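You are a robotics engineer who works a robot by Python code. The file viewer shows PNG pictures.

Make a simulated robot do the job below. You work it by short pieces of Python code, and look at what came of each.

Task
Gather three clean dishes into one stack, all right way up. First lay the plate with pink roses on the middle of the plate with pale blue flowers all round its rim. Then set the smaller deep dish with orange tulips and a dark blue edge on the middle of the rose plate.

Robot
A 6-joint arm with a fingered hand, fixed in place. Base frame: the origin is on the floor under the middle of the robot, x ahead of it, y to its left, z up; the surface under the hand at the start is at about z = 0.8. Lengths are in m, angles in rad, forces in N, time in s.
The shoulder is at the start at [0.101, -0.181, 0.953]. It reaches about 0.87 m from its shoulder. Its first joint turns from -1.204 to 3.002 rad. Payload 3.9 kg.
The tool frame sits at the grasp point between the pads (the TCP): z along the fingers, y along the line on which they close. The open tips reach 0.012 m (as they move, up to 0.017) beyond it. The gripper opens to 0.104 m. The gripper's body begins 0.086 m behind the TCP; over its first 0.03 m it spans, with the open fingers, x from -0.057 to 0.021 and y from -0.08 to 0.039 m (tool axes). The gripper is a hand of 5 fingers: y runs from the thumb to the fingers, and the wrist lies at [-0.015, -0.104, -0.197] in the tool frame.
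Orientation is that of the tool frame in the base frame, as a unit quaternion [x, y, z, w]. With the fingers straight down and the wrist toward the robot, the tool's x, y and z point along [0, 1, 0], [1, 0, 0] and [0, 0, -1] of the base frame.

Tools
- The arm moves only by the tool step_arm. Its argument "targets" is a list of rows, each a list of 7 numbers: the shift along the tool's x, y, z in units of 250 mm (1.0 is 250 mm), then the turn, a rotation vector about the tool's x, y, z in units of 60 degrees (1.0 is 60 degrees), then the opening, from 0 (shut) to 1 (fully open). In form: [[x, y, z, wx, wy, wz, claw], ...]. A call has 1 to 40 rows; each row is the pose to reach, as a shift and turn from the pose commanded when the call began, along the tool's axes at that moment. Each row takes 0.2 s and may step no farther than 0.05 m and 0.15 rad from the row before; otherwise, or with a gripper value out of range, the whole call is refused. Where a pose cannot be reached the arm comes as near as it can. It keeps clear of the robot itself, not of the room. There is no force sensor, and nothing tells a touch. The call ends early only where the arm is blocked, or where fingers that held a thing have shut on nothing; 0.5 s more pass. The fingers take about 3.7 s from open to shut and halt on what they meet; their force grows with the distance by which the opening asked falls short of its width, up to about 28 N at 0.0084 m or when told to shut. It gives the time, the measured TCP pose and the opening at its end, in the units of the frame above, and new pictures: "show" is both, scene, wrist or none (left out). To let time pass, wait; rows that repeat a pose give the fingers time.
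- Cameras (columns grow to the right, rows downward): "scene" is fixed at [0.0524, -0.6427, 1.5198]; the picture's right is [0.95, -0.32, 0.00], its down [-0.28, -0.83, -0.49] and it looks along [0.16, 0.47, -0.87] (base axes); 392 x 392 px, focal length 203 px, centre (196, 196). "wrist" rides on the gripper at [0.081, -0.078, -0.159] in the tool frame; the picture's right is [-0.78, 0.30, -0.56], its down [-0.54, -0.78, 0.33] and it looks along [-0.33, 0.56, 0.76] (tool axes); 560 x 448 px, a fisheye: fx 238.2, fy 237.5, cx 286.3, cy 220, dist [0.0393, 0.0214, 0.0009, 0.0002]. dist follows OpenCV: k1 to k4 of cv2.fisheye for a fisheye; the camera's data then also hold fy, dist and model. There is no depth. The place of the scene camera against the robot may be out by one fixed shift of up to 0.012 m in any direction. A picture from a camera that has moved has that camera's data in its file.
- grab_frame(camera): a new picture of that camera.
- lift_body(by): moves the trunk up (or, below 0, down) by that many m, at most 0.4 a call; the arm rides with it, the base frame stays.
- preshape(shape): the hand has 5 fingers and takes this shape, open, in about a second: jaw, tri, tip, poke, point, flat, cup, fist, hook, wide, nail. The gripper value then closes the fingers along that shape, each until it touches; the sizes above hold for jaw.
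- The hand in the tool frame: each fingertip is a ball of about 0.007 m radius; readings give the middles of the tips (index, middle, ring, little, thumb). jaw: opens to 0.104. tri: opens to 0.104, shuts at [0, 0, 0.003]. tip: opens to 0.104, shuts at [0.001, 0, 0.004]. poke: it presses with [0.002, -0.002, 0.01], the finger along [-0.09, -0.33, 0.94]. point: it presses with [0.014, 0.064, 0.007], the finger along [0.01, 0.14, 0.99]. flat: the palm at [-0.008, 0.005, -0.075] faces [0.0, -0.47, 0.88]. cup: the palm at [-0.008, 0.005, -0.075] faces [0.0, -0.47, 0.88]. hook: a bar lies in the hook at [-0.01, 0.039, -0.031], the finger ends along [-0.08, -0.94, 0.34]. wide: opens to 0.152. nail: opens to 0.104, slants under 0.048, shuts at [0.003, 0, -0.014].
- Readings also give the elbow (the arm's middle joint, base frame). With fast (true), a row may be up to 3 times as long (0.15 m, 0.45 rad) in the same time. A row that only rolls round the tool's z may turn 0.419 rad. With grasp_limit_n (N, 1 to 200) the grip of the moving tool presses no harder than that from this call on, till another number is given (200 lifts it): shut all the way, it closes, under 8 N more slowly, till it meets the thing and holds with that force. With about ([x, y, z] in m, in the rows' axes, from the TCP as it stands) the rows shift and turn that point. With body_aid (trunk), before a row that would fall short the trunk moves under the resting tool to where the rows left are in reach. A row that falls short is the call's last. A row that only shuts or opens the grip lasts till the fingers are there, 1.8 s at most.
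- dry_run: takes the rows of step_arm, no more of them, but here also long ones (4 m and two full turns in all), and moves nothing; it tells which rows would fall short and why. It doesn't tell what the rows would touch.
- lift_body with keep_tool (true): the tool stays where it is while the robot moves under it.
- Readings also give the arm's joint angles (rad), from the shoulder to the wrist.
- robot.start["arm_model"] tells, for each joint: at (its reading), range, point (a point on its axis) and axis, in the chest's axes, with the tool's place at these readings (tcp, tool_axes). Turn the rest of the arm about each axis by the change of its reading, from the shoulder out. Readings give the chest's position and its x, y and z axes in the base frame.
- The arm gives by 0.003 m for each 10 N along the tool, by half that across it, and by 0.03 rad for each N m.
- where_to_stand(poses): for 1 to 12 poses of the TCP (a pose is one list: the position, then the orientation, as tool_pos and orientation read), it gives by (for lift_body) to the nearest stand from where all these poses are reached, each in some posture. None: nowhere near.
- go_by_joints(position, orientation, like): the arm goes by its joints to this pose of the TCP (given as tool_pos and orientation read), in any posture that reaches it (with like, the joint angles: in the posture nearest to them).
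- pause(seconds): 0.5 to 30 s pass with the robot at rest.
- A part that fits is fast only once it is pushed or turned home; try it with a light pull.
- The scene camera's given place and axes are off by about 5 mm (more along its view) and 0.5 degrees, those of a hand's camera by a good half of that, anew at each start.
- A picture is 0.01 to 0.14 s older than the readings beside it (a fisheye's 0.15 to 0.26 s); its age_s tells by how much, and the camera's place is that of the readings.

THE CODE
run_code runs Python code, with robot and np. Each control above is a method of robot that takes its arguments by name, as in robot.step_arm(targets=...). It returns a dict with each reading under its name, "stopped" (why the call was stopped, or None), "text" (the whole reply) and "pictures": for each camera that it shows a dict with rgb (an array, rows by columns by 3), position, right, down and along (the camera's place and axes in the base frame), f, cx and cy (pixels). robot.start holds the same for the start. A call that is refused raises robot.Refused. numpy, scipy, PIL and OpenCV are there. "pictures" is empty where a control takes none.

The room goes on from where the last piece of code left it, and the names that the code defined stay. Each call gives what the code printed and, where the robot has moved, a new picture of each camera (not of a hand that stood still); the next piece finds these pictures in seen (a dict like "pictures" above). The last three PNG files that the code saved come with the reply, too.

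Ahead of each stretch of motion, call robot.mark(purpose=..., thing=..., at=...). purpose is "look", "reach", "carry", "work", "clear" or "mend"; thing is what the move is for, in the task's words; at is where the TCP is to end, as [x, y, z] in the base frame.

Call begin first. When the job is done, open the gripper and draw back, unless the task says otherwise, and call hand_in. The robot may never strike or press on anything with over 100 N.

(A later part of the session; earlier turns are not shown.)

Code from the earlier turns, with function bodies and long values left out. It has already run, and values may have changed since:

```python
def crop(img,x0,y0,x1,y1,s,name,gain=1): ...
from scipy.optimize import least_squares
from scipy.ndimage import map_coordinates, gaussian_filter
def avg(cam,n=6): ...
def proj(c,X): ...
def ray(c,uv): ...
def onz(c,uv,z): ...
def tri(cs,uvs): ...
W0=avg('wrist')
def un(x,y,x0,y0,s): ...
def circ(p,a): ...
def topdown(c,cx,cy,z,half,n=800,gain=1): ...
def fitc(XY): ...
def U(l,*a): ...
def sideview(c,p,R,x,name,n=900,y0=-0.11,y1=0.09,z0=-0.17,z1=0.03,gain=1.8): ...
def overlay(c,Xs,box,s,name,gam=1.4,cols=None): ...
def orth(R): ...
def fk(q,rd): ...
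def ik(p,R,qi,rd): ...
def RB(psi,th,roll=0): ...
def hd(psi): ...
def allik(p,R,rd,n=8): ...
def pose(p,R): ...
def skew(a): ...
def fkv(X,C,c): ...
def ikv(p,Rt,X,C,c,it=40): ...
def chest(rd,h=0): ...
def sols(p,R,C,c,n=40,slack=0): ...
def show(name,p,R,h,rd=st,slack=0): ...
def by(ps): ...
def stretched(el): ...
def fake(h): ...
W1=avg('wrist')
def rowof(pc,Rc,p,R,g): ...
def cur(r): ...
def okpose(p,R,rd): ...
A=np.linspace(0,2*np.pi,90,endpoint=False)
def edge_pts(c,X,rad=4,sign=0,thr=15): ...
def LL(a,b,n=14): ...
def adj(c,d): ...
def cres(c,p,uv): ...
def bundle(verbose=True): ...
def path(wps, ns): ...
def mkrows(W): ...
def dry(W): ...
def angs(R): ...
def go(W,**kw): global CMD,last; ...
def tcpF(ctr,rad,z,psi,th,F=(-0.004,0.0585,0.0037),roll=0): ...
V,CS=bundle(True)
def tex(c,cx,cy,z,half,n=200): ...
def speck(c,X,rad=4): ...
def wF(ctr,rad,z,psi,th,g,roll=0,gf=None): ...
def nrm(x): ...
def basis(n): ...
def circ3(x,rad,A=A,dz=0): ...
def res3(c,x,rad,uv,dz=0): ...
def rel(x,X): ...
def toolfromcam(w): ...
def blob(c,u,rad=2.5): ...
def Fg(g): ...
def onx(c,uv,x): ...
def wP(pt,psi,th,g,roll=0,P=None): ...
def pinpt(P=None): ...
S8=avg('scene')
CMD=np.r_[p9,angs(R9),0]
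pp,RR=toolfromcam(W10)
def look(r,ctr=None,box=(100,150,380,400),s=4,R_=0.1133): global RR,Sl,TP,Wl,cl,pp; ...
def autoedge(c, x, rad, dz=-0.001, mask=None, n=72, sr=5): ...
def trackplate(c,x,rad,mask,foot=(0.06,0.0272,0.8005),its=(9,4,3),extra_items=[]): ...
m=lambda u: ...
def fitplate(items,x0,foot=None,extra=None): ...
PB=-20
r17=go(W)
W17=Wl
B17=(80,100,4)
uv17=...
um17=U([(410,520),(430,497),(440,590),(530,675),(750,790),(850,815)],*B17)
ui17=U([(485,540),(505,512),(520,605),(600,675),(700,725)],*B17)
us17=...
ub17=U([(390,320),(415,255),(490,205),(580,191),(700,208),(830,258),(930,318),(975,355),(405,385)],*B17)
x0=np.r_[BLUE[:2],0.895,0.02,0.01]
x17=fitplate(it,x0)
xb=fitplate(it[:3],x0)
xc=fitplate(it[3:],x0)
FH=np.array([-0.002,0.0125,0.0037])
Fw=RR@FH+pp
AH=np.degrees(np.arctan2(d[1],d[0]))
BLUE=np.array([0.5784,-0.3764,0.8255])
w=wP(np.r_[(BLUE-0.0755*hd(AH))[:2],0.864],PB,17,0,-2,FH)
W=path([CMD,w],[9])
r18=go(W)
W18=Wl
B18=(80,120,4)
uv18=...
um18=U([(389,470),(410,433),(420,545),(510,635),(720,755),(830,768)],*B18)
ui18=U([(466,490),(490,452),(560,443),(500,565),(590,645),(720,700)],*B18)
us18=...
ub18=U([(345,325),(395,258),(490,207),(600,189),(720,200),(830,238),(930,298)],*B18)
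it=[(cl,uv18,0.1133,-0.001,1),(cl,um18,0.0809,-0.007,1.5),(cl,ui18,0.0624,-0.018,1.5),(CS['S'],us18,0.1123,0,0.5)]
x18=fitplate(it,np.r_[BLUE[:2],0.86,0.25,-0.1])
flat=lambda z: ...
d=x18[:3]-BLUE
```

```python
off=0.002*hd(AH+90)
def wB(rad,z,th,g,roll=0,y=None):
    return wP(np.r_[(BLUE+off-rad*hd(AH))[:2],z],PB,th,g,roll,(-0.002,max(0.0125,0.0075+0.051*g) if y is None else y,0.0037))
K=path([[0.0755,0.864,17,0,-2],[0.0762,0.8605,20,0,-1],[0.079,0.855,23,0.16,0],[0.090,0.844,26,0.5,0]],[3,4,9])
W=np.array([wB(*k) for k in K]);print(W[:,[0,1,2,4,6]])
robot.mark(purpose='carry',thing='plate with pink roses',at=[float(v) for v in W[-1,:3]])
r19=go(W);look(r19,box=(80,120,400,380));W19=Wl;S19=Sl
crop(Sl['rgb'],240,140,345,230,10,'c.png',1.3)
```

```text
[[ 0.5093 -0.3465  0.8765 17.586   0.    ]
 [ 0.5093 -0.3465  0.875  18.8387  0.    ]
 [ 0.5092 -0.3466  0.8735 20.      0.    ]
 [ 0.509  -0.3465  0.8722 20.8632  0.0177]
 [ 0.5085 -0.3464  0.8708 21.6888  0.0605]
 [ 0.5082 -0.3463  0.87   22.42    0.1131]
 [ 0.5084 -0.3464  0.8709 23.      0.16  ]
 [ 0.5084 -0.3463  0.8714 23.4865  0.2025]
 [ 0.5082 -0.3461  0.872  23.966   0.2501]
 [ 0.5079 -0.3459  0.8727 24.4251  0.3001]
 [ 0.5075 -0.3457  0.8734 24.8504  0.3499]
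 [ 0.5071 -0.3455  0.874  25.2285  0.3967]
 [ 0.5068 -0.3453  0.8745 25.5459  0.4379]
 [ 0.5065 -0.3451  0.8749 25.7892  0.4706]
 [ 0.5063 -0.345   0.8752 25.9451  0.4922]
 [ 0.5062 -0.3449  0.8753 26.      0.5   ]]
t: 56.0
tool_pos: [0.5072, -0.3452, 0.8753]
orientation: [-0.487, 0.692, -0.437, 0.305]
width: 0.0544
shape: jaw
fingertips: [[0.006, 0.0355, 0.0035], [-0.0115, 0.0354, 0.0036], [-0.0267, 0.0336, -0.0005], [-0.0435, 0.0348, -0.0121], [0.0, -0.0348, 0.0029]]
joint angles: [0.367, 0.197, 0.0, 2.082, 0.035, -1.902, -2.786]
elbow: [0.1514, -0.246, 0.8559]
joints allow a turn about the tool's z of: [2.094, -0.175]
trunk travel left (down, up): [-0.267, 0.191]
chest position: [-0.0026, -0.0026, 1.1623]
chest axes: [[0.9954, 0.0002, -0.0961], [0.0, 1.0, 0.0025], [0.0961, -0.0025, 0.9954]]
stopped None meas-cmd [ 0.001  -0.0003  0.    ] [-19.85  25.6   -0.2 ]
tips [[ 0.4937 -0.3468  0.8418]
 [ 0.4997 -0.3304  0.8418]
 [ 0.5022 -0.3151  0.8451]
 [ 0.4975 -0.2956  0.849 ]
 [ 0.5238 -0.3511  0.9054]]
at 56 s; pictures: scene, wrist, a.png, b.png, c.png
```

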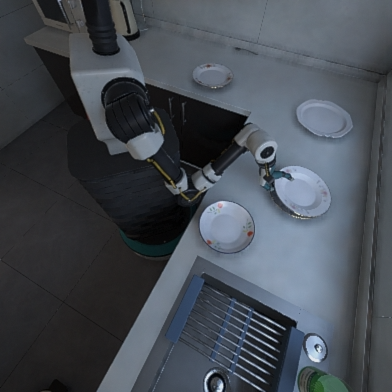

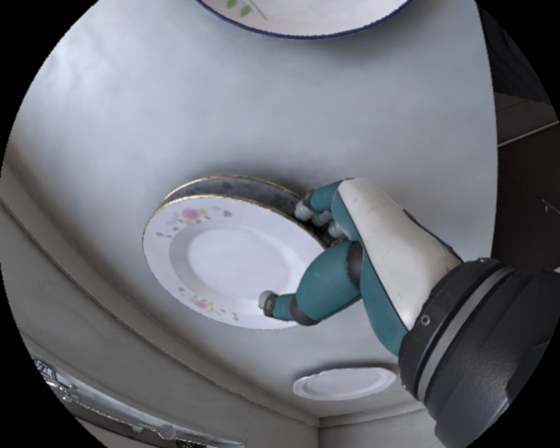

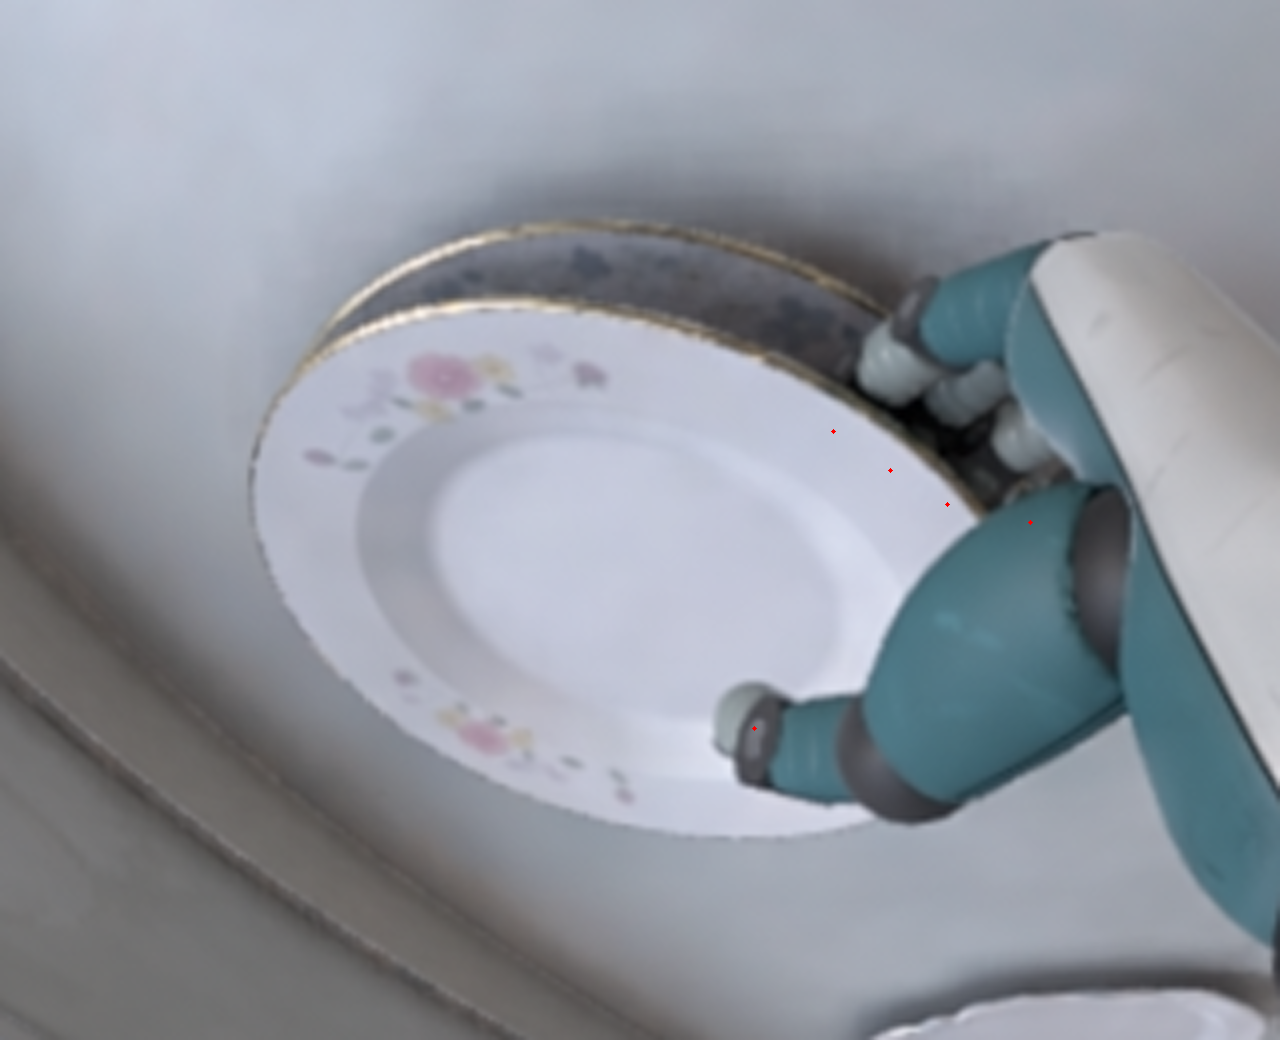

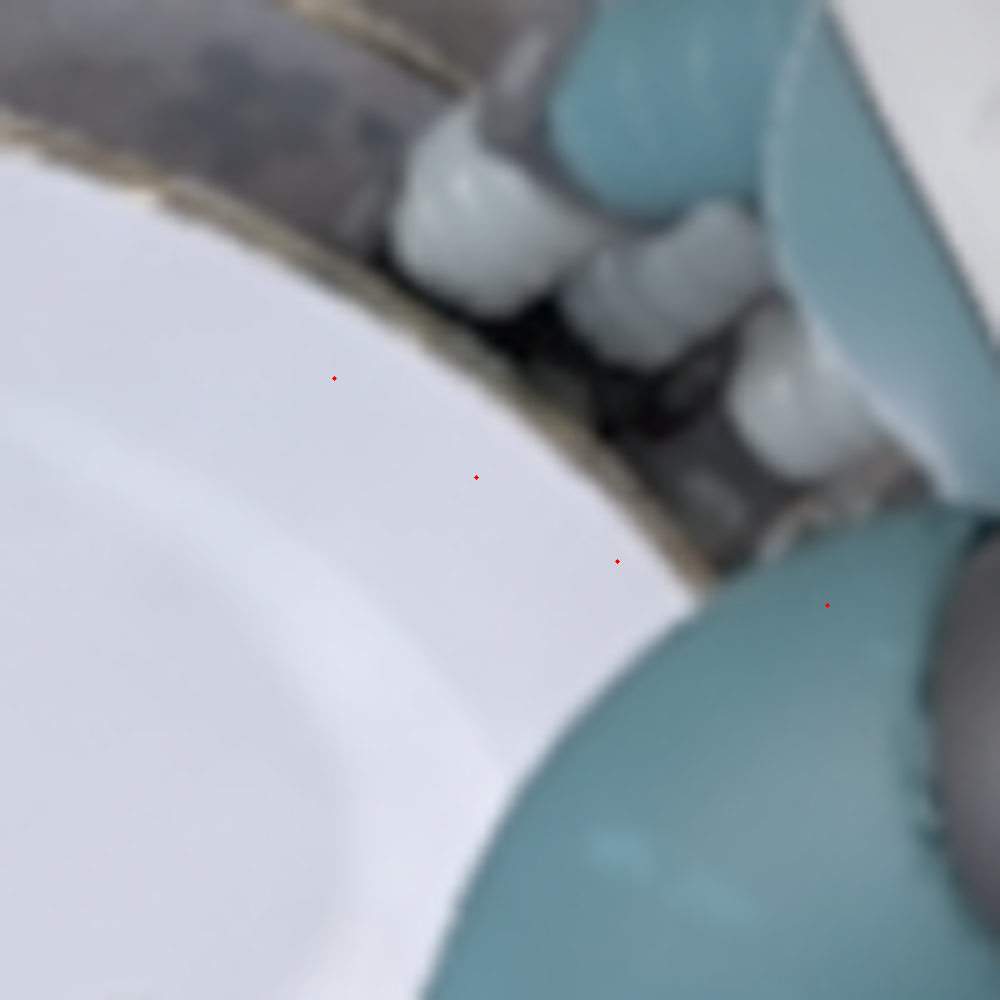

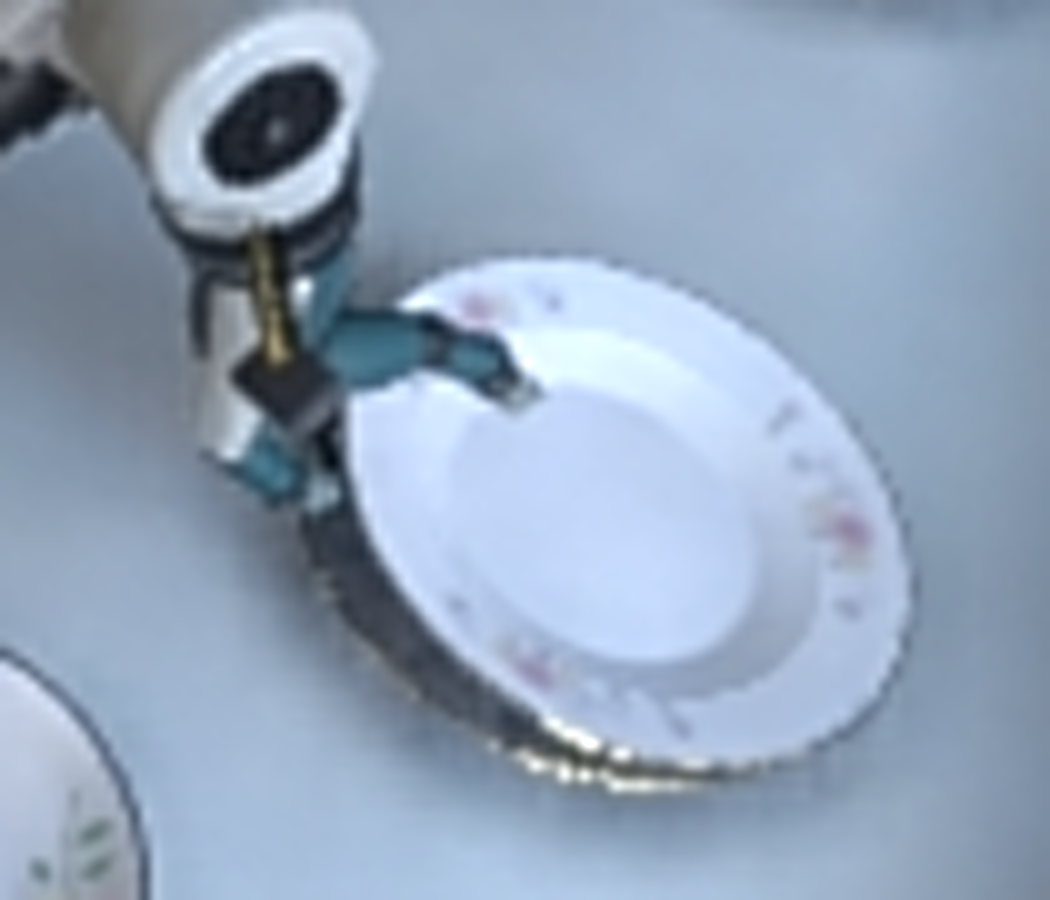

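```python
uv19=U([(248,490),(275,400),(360,328),(500,298),(640,310),(770,355),(880,418),(975,502),(280,600),(380,710),(520,795),(680,836),(800,835)],*B18)
um19=U([(357,530),(385,460),(470,415),(390,620),(480,705),(640,772),(720,778)],*B18)
ui19=U([(432,530),(470,462),(570,433),(470,615),(560,685),(690,718),(838,610)],*B18)
us19=U([(410,300),(480,262),(570,256),(700,300),(820,390),(895,500),(914,600),(880,695),(800,755),(720,770),(520,700),(410,605),(352,480)],240,140,10)
ub19=U([(325,325),(390,268),(480,230),(590,217),(700,228),(800,258),(880,298)],*B18)
it=[(cl,uv19,0.1133,-0.001,1),(cl,um19,0.0809,-0.007,1.5),(cl,ui19,0.0624,-0.018,1.5),(CS['S'],us19,0.1123,0,0.5)]
x19=fitplate(it,np.r_[BLUE[:2],0.845,0.12,-0.05]);print(rel(x19,TP)-[0.1133,0],circ3(x19,0.1133)[:,2].min())
xB=fitplate([(cl,ub19,0.1149,-0.0015,1)],np.r_[BLUE,0.001,0.001],extra=flat(0.825))
d=x19[:3]-BLUE;print(d@hd(AH),d@hd(AH+90))
K=path([[0.090,0.844,26,0.5,0],[0.106,0.8405,26,0.5,0],[0.117,0.8365,25.5,0.5,0],[0.124,0.834,25,0.5,0],[0.145,0.834,24,0.5,0]],[4,3,3,3])
W=np.array([wB(*k) for k in K]);dry(W)
```

```text
plate [ 0.5828 -0.3794  0.8447] tilt 6.3 toward az -33 rms 0.55
[[-0.019  -0.0141]
 [-0.0175 -0.0145]
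 [-0.0105 -0.0119]
 [ 0.0063 -0.0096]
 [-0.0415  0.0522]] 0.832378944310772
plate [ 0.5768 -0.3766  0.8252] tilt 0.0 toward az 30 rms 0.21
0.005274508664886387 -0.0010442893896994328
every row is in reach
fingertips at the last pose, as now bent (base frame): [[0.442, -0.325, 0.831], [0.449, -0.309, 0.832], [0.451, -0.293, 0.834], [0.446, -0.274, 0.838], [0.47, -0.329, 0.895]]
at 56 s; pictures: scene, wrist
```

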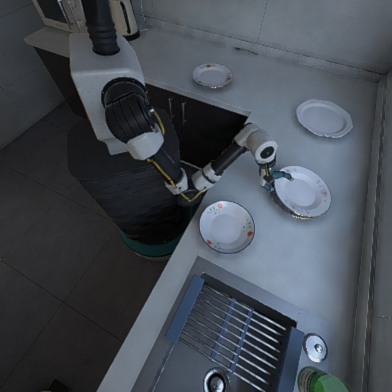

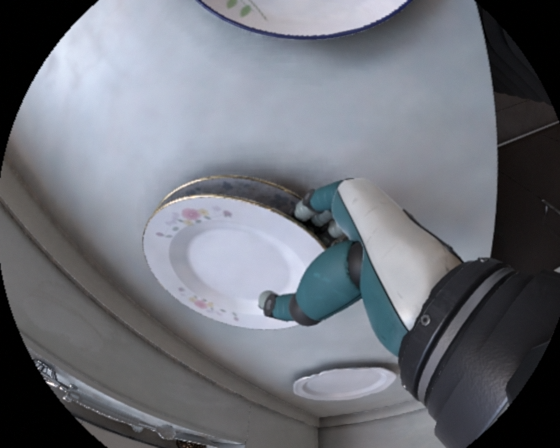

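```python
robot.mark(purpose='clear',thing='plate with pink roses',at=[float(v) for v in W[-1,:3]])
r20=go(W);look(r20,box=(80,120,400,380));W20=Wl;S20=Sl
crop(Sl['rgb'],190,140,345,260,7,'c.png',1.3)
crop(Wl['rgb'],160,0,440,90,4,'b.png',1.1)
```

```text
t: 59.0
tool_pos: [0.4542, -0.3228, 0.8656]
orientation: [-0.482, 0.688, -0.445, 0.312]
width: 0.0517
shape: jaw
fingertips: [[0.006, 0.0332, 0.0041], [-0.0109, 0.0331, 0.0035], [-0.0267, 0.0336, -0.0005], [-0.0435, 0.0348, -0.0121], [0.0, -0.0348, 0.0029]]
joint angles: [0.208, 0.112, 0.0, 2.264, -0.065, -1.902, -2.817]
elbow: [0.1004, -0.2139, 0.8379]
joints allow a turn about the tool's z of: [1.745, 0.0]
trunk travel left (down, up): [-0.267, 0.191]
chest position: [-0.003, -0.0023, 1.1623]
chest axes: [[0.9954, 0.0002, -0.0957], [0.0, 1.0, 0.0022], [0.0957, -0.0022, 0.9954]]
stopped None meas-cmd [-0.0004  0.0001 -0.0001] [-19.96  24.2    0.02]
tips [[ 0.4429 -0.3251  0.8336]
 [ 0.4482 -0.309   0.834 ]
 [ 0.4499 -0.2928  0.8352]
 [ 0.4453 -0.2733  0.8388]
 [ 0.4701 -0.3286  0.8962]]
at 59 s; pictures: scene, wrist, a.png, c.png, b.png
```

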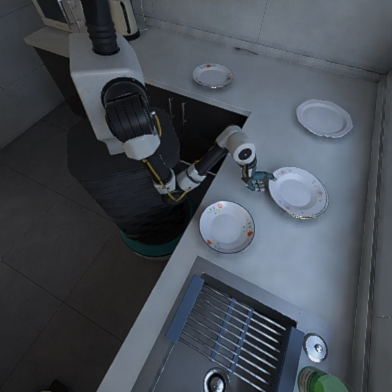

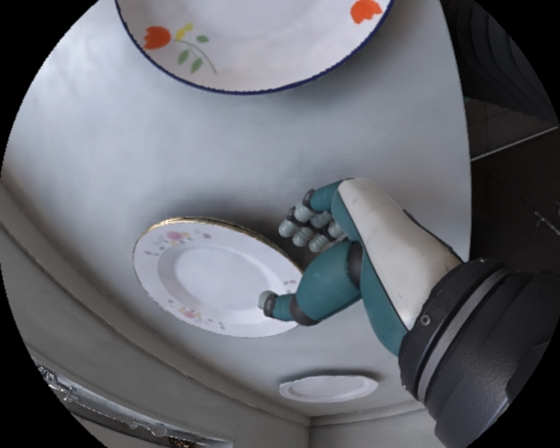

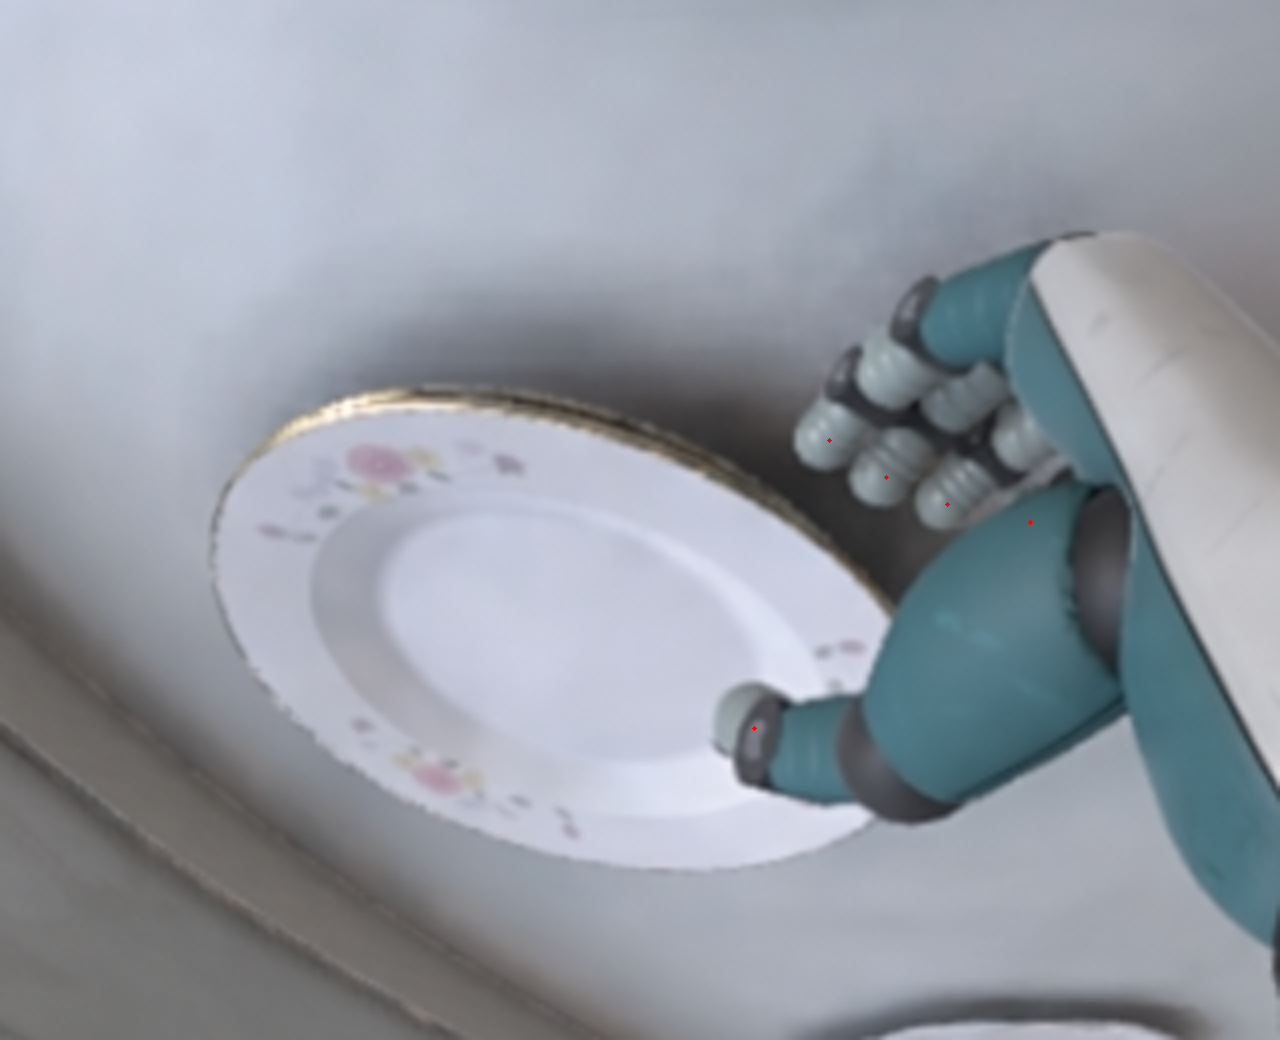

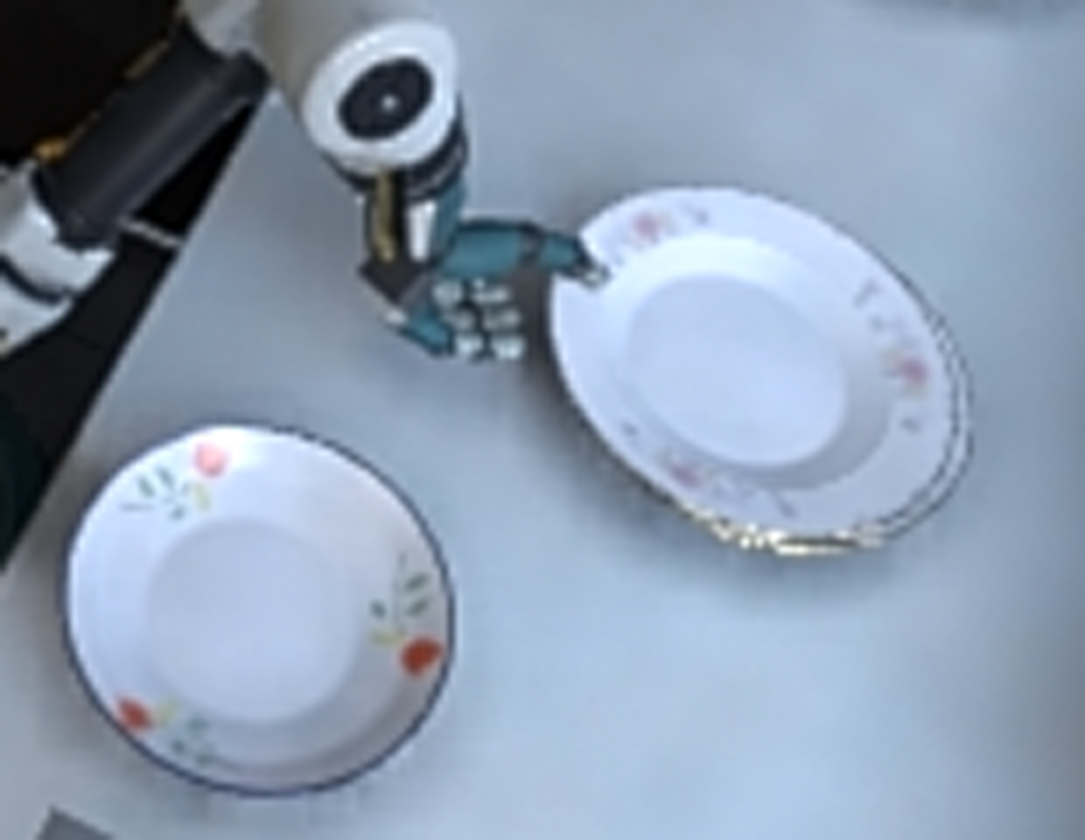

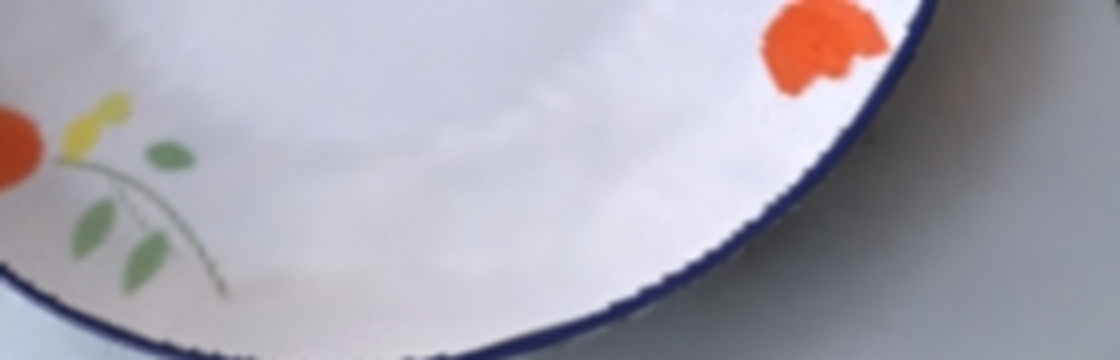

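```python
S20=avg('scene',16)
uv20=U([(213,560),(235,485),(310,427),(430,400),(560,415),(680,457),(790,520),(880,600),(250,665),(350,762),(490,835),(650,870),(800,853)],*B18)
um20=U([(310,595),(338,530),(420,495),(345,675),(440,750),(560,800),(680,816)],*B18)
ui20=U([(382,595),(415,532),(500,511),(420,670),(520,735),(640,762),(760,670)],*B18)
us20=U([(590,230),(640,197),(715,186),(810,215),(900,290),(942,360),(950,430),(915,500),(860,532),(620,465),(570,395),(549,320)],190,140,7)
ub20=U([(400,386),(460,383),(560,396),(660,428),(760,482),(840,545)],*B18)
ubs=U([(965,375),(972,420),(955,480),(915,522),(860,550),(800,555)],190,140,7)
it=[(cl,uv20,0.1133,-0.001,1),(cl,um20,0.0809,-0.007,1.5),(cl,ui20,0.0624,-0.018,1.5),(CS['S'],us20,0.1123,0,0.5)]
x20=fitplate(it,np.r_[BLUE[:2],0.835,0.02,-0.01])
fitplate(it[:3],x20)
xB=fitplate([(cl,ub20,0.1149,-0.002,1),(CS['S'],ubs,0.1149,0,0.5)],np.r_[BLUE,0.001,0.001],extra=flat(0.825))
d=x20[:3]-xB[:3];print(d,d@hd(AH),d@hd(AH+90))
Sa=adj(S20,V['S'])
overlay(Sa,[circ3(x20,0.1133),circ(V['blue'],A)],(262,158,338,228),14,'a.png',0.9)
crop(S20['rgb'],262,158,338,228,14,'b.png',1.2)
overlay(cl,[circ3(x20,0.1133),circ3(xB,0.1149)],(125,205,315,345),6,'c.png',1)
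```

```text
plate [ 0.5659 -0.3717  0.8384] tilt 3.3 toward az -34 rms 0.63
plate [ 0.5669 -0.3716  0.8379] tilt 3.0 toward az -34 rms 0.54
plate [ 0.577  -0.3761  0.8251] tilt 0.0 toward az -40 rms 0.45
[-0.0112  0.0044  0.0133] -0.011997186654858577 -0.00031676607074076135
at 59 s; pictures: a.png, b.png, c.png
```

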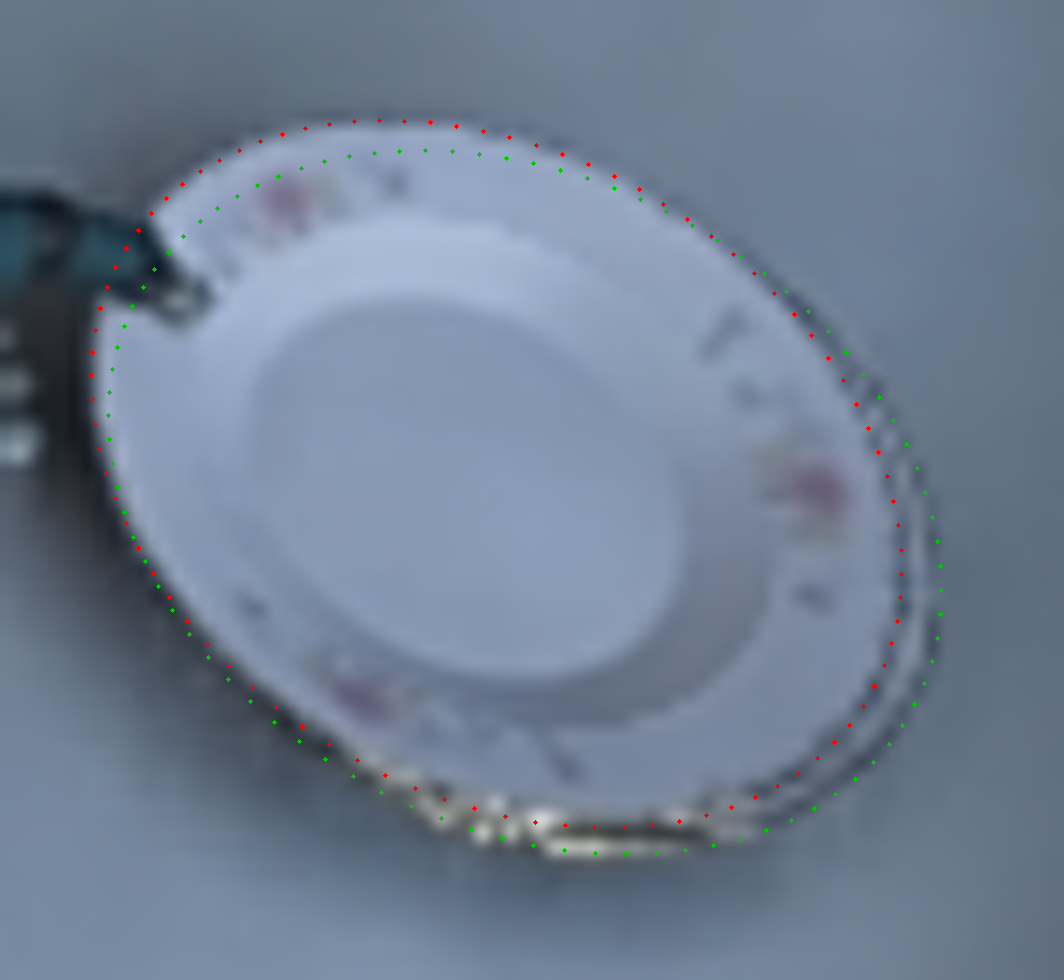

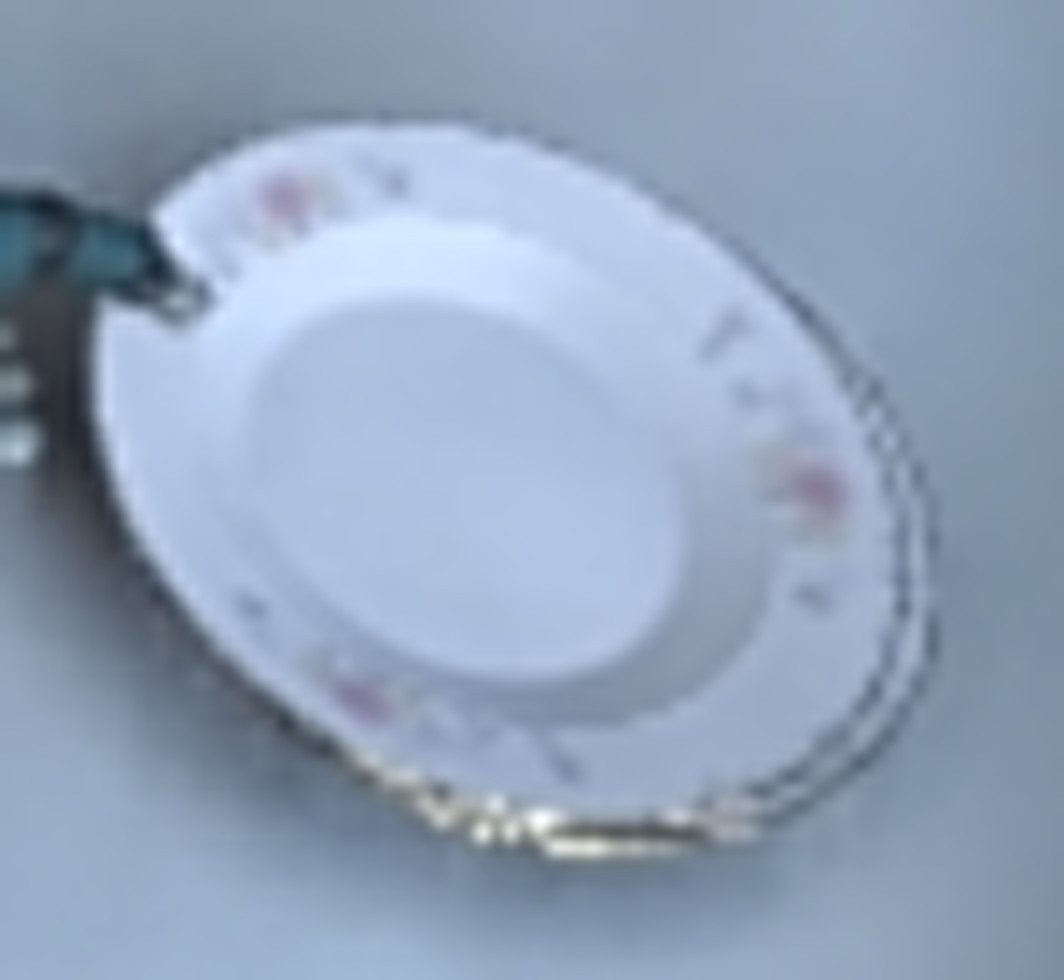

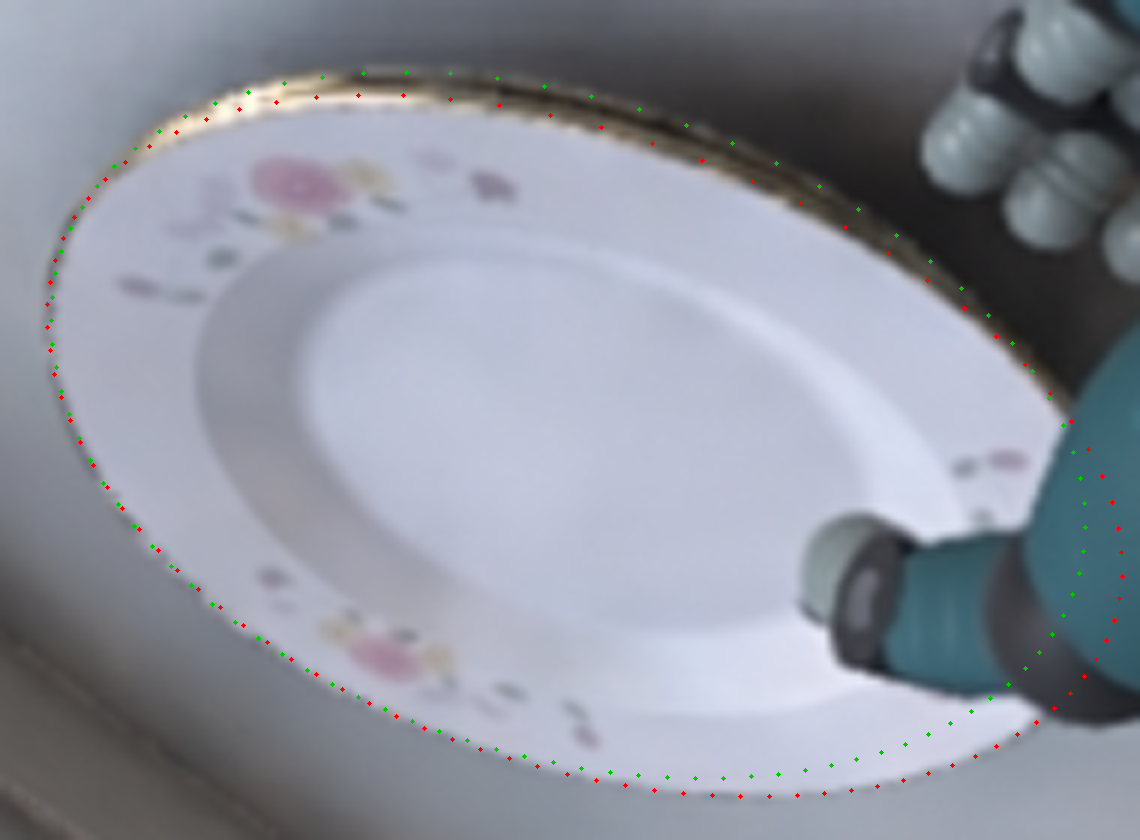

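```python
BLUE=np.array([0.5772,-0.3762,0.8252]);AH=-22.5;off=np.zeros(3)
K=path([[0.145,0.834,24,0.5,0],[0.134,0.8425,23,0.5,0],[0.1198,0.8345,23,0.5,0]],[3,6])
W=np.array([wB(*k) for k in K]);W[:3,:3]+=(CMD[:3]-wB(0.145,0.834,24,0.5)[:3])*np.array([[.7],[.3],[0]])
dry(W)
robot.mark(purpose='work',thing='plate with pink roses',at=[float(v) for v in W[-1,:3]])
r21=go(W);look(r21,box=(80,120,400,380));W21=Wl;S21=avg('scene',16)
overlay(adj(S21,V['S']),[circ(np.r_[BLUE[:2],0.8345,0.1133],A),circ(V['blue'],A)],(262,158,338,228),14,'b.png',0.9)
overlay(cl,[circ(np.r_[BLUE[:2],0.8335,0.1133],A),circ(np.r_[BLUE[:2],0.824,0.1149],A)],(125,185,335,345),6,'c.png',1)
```

```text
every row is in reach
fingertips at the last pose, as now bent (base frame): [[0.464, -0.338, 0.834], [0.47, -0.322, 0.834], [0.472, -0.306, 0.835], [0.466, -0.287, 0.839], [0.49, -0.341, 0.896]]
t: 61.0
tool_pos: [0.4746, -0.3358, 0.8667]
orientation: [-0.48, 0.681, -0.453, 0.315]
width: 0.0519
shape: jaw
fingertips: [[0.006, 0.0332, 0.0041], [-0.0109, 0.0331, 0.0035], [-0.0267, 0.0336, -0.0005], [-0.0435, 0.0348, -0.0121], [0.0, -0.0348, 0.0029]]
joint angles: [0.241, 0.159, 0.0, 2.201, -0.028, -1.857, -2.796]
elbow: [0.1105, -0.2367, 0.8433]
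joints allow a turn about the tool's z of: [1.745, -0.175]
trunk travel left (down, up): [-0.267, 0.191]
chest position: [-0.0031, -0.0024, 1.1623]
chest axes: [[0.9954, 0.0002, -0.0956], [0.0, 1.0, 0.0024], [0.0956, -0.0024, 0.9954]]
stopped None meas-cmd [-0.0002 -0.0003  0.0004] [-19.87  22.97  -0.34]
tips [[ 0.4639 -0.3385  0.8346]
 [ 0.4691 -0.3224  0.8348]
 [ 0.4708 -0.3062  0.8358]
 [ 0.4661 -0.2866  0.8391]
 [ 0.4899 -0.3412  0.8976]]
at 61 s; pictures: scene, wrist, a.png, b.png, c.png
```

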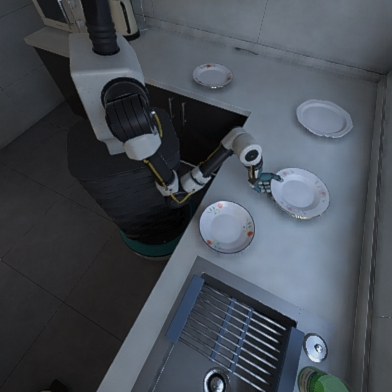

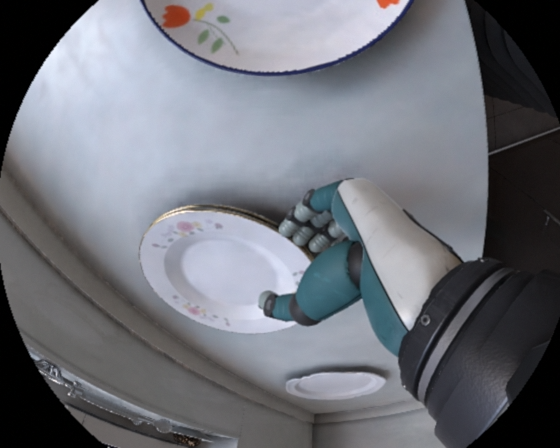

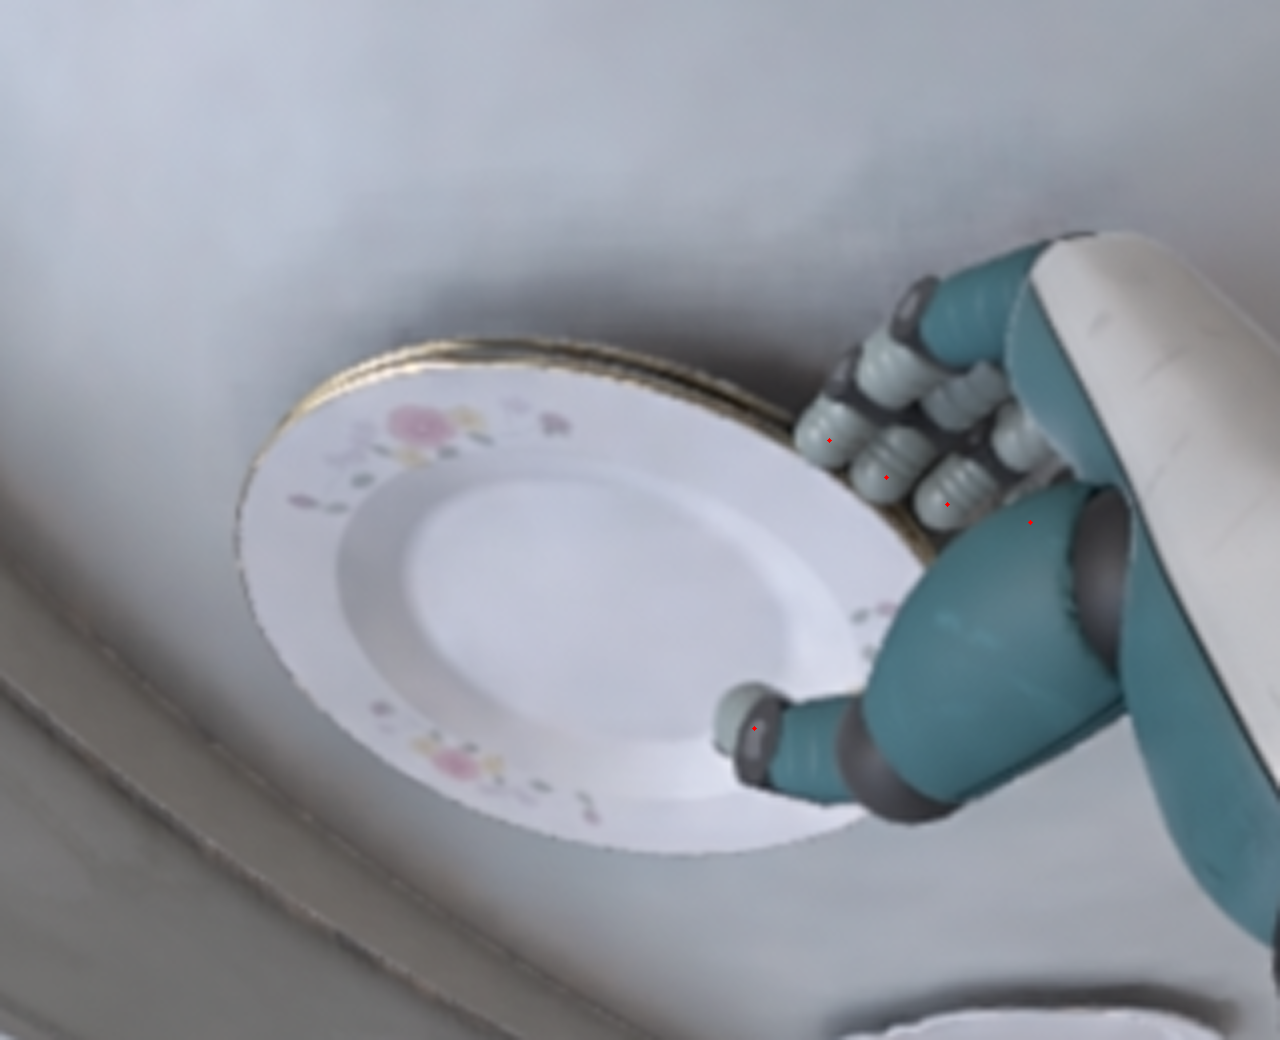

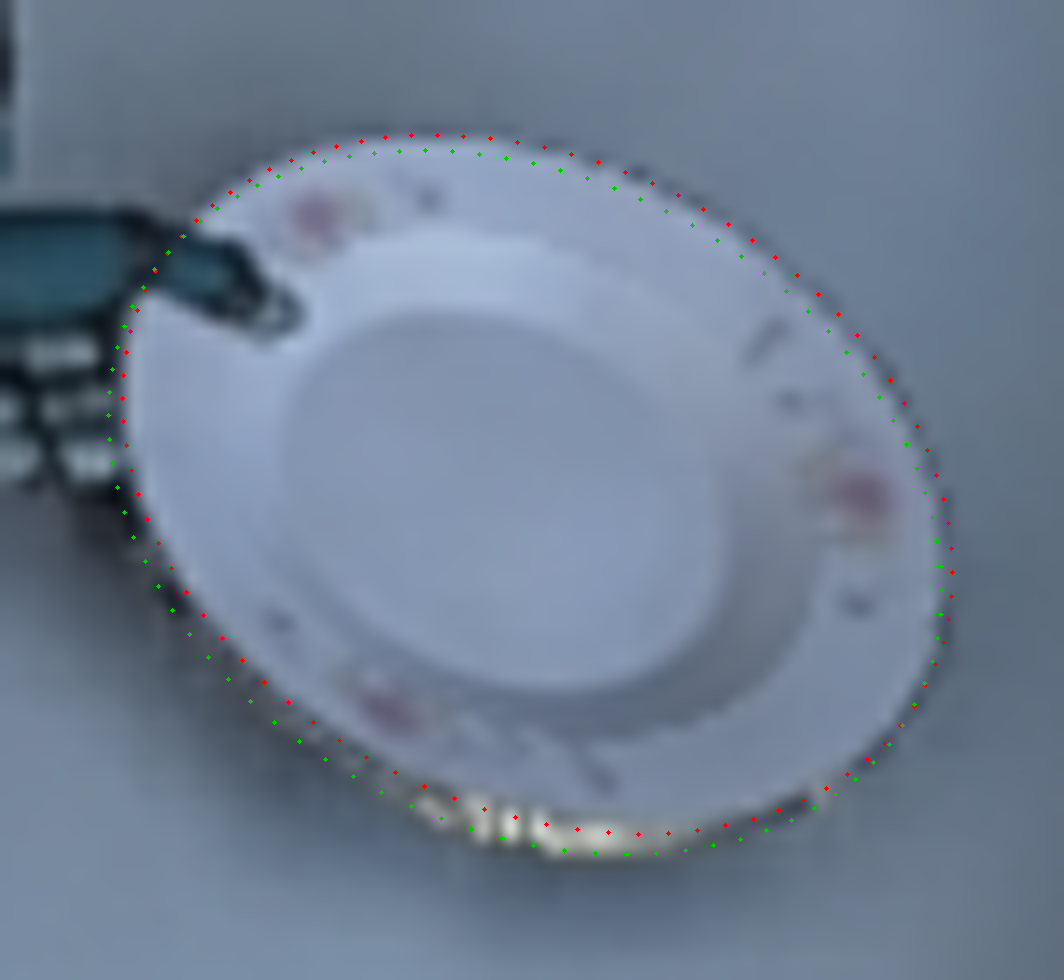

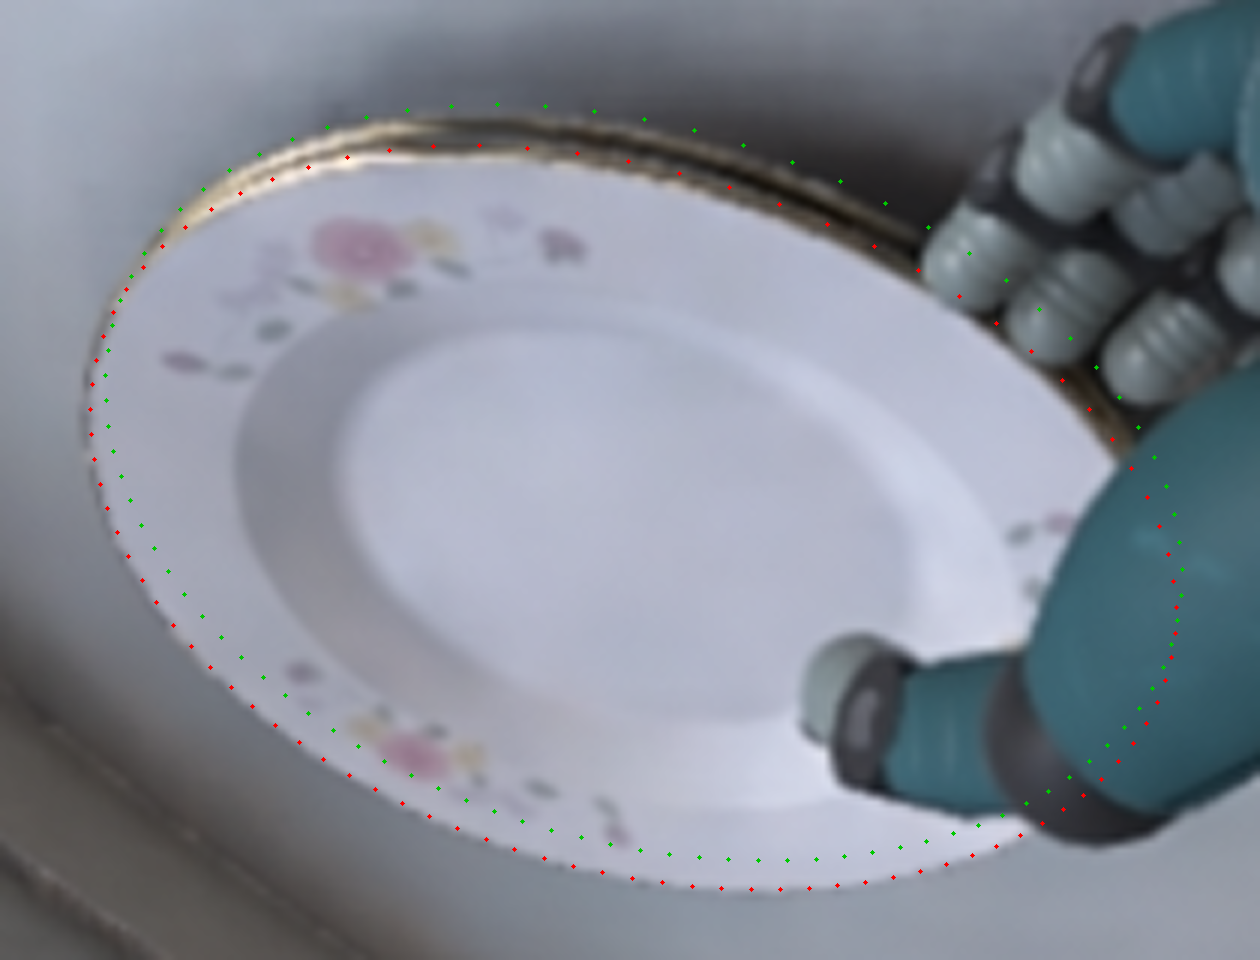

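```python
B21=(125,185,6)
uv21=U([(83,415),(115,295),(230,205),(350,163),(480,152),(620,168),(760,205),(900,268),(1095,420),(130,570),(250,710),(400,810),(570,872),(760,892),(930,870)],*B21)
um21=U([(235,470),(275,370),(380,308),(280,590),(400,700),(600,790),(760,810)],*B21)
ui21=U([(338,470),(385,375),(520,328),(390,585),(530,680),(720,722),(915,570)],*B21)
ub21=U([(250,162),(350,127),(480,116),(600,127),(720,154),(830,194),(910,232)],*B21)
us21=U([(210,210),(300,155),(430,135),(600,165),(760,245),(880,370),(948,560),(915,715),(820,800),(700,832),(320,730),(200,610),(125,450)],262,158,14)
it=[(cl,uv21,0.1133,-0.001,1),(cl,um21,0.0809,-0.007,1.5),(cl,ui21,0.0624,-0.018,1.5),(CS['S'],us21,0.1123,0,0.5)]
x21=fitplate(it,np.r_[BLUE[:2],0.835,0.02,-0.01]);xw=fitplate(it[:3],x21)
xB=fitplate([(cl,ub21,0.1149,-0.002,1)],np.r_[BLUE,0.001,0.001],extra=lambda x:np.r_[x[3:]/0.003,(x[2]-0.8251)/0.0003])
print(xw[:3]-xB[:3],x21[:3]-xB[:3])
g=lambda S:S['rgb']/S['rgb'][230:260,290:340].mean()*170
crop(np.hstack([g(S)[185:228,262:338] for S in (S8,S20,S21)]),0,0,228,43,6,'a.png')
# tulip dish rim from close wrist views
def dark_ring(c,p,sr=7,n=120,mask=None):
    a=np.linspace(0,2*np.pi,n,endpoint=False);uv=proj(c,circ(p,a));t=np.roll(uv,-1,0)-np.roll(uv,1,0);t/=np.linalg.norm(t,axis=1)[:,None];nn=np.c_[t[:,1],-t[:,0]]
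    im=c['rgb'];g=(im[...,2]-im[...,0])/(im.sum(2)+30);s=np.linspace(-sr,sr,sr*20+1);out=[]
    for u,n_ in zip(uv,nn):
        if not(8<u[1]<440 and np.hypot(u[0]-286,u[1]-220)<270) or (mask and not mask(u)): continue
        pr=gaussian_filter(map_coordinates(g,[u[1]+s*n_[1],u[0]+s*n_[0]],order=1),5);i=pr.argmax()
        if pr[i]>0.08 and 0<i<len(s)-1: out.append(u+s[i]*n_)
    return np.array(out)
items=[]
for Wx in (W0,W18,W19,W20,W21):
    c=adj(Wx,V['W']);uv=dark_ring(c,V['tulip'],sr=8 if Wx is not W0 else 3,mask=(lambda u:not(u[0]>268 and 295<u[1]<340)));print(len(uv));items.append((c,uv))
s=least_squares(lambda p:np.concatenate([cres(c,p,uv) for c,uv in items]),V['tulip'],loss='soft_l1',x_scale=0.01);print(s.x,np.std(s.fun),V['tulip'])
crop(W20['rgb'],100,0,410,110,4,'b.png',1.0)
crop(np.clip((W1['rgb']-140)*2.2,0,255),145,270,255,380,8,'c.png',1.0)
```

```text
plate [ 0.5767 -0.3769  0.836 ] tilt 0.4 toward az -10 rms 0.62
plate [ 0.5765 -0.3765  0.8363] tilt 0.5 toward az 20 rms 0.52
plate [ 0.5806 -0.3781  0.8251] tilt 0.0 toward az 37 rms 0.26
[-0.0041  0.0016  0.0112] [-0.0038  0.0012  0.0109]
21
25
31
50
43
[ 0.2485 -0.422   0.8322  0.0995] 1.0436064733922836 [ 0.2504 -0.4223  0.8299  0.1002]
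at 61 s; pictures: a.png, b.png, c.png
```

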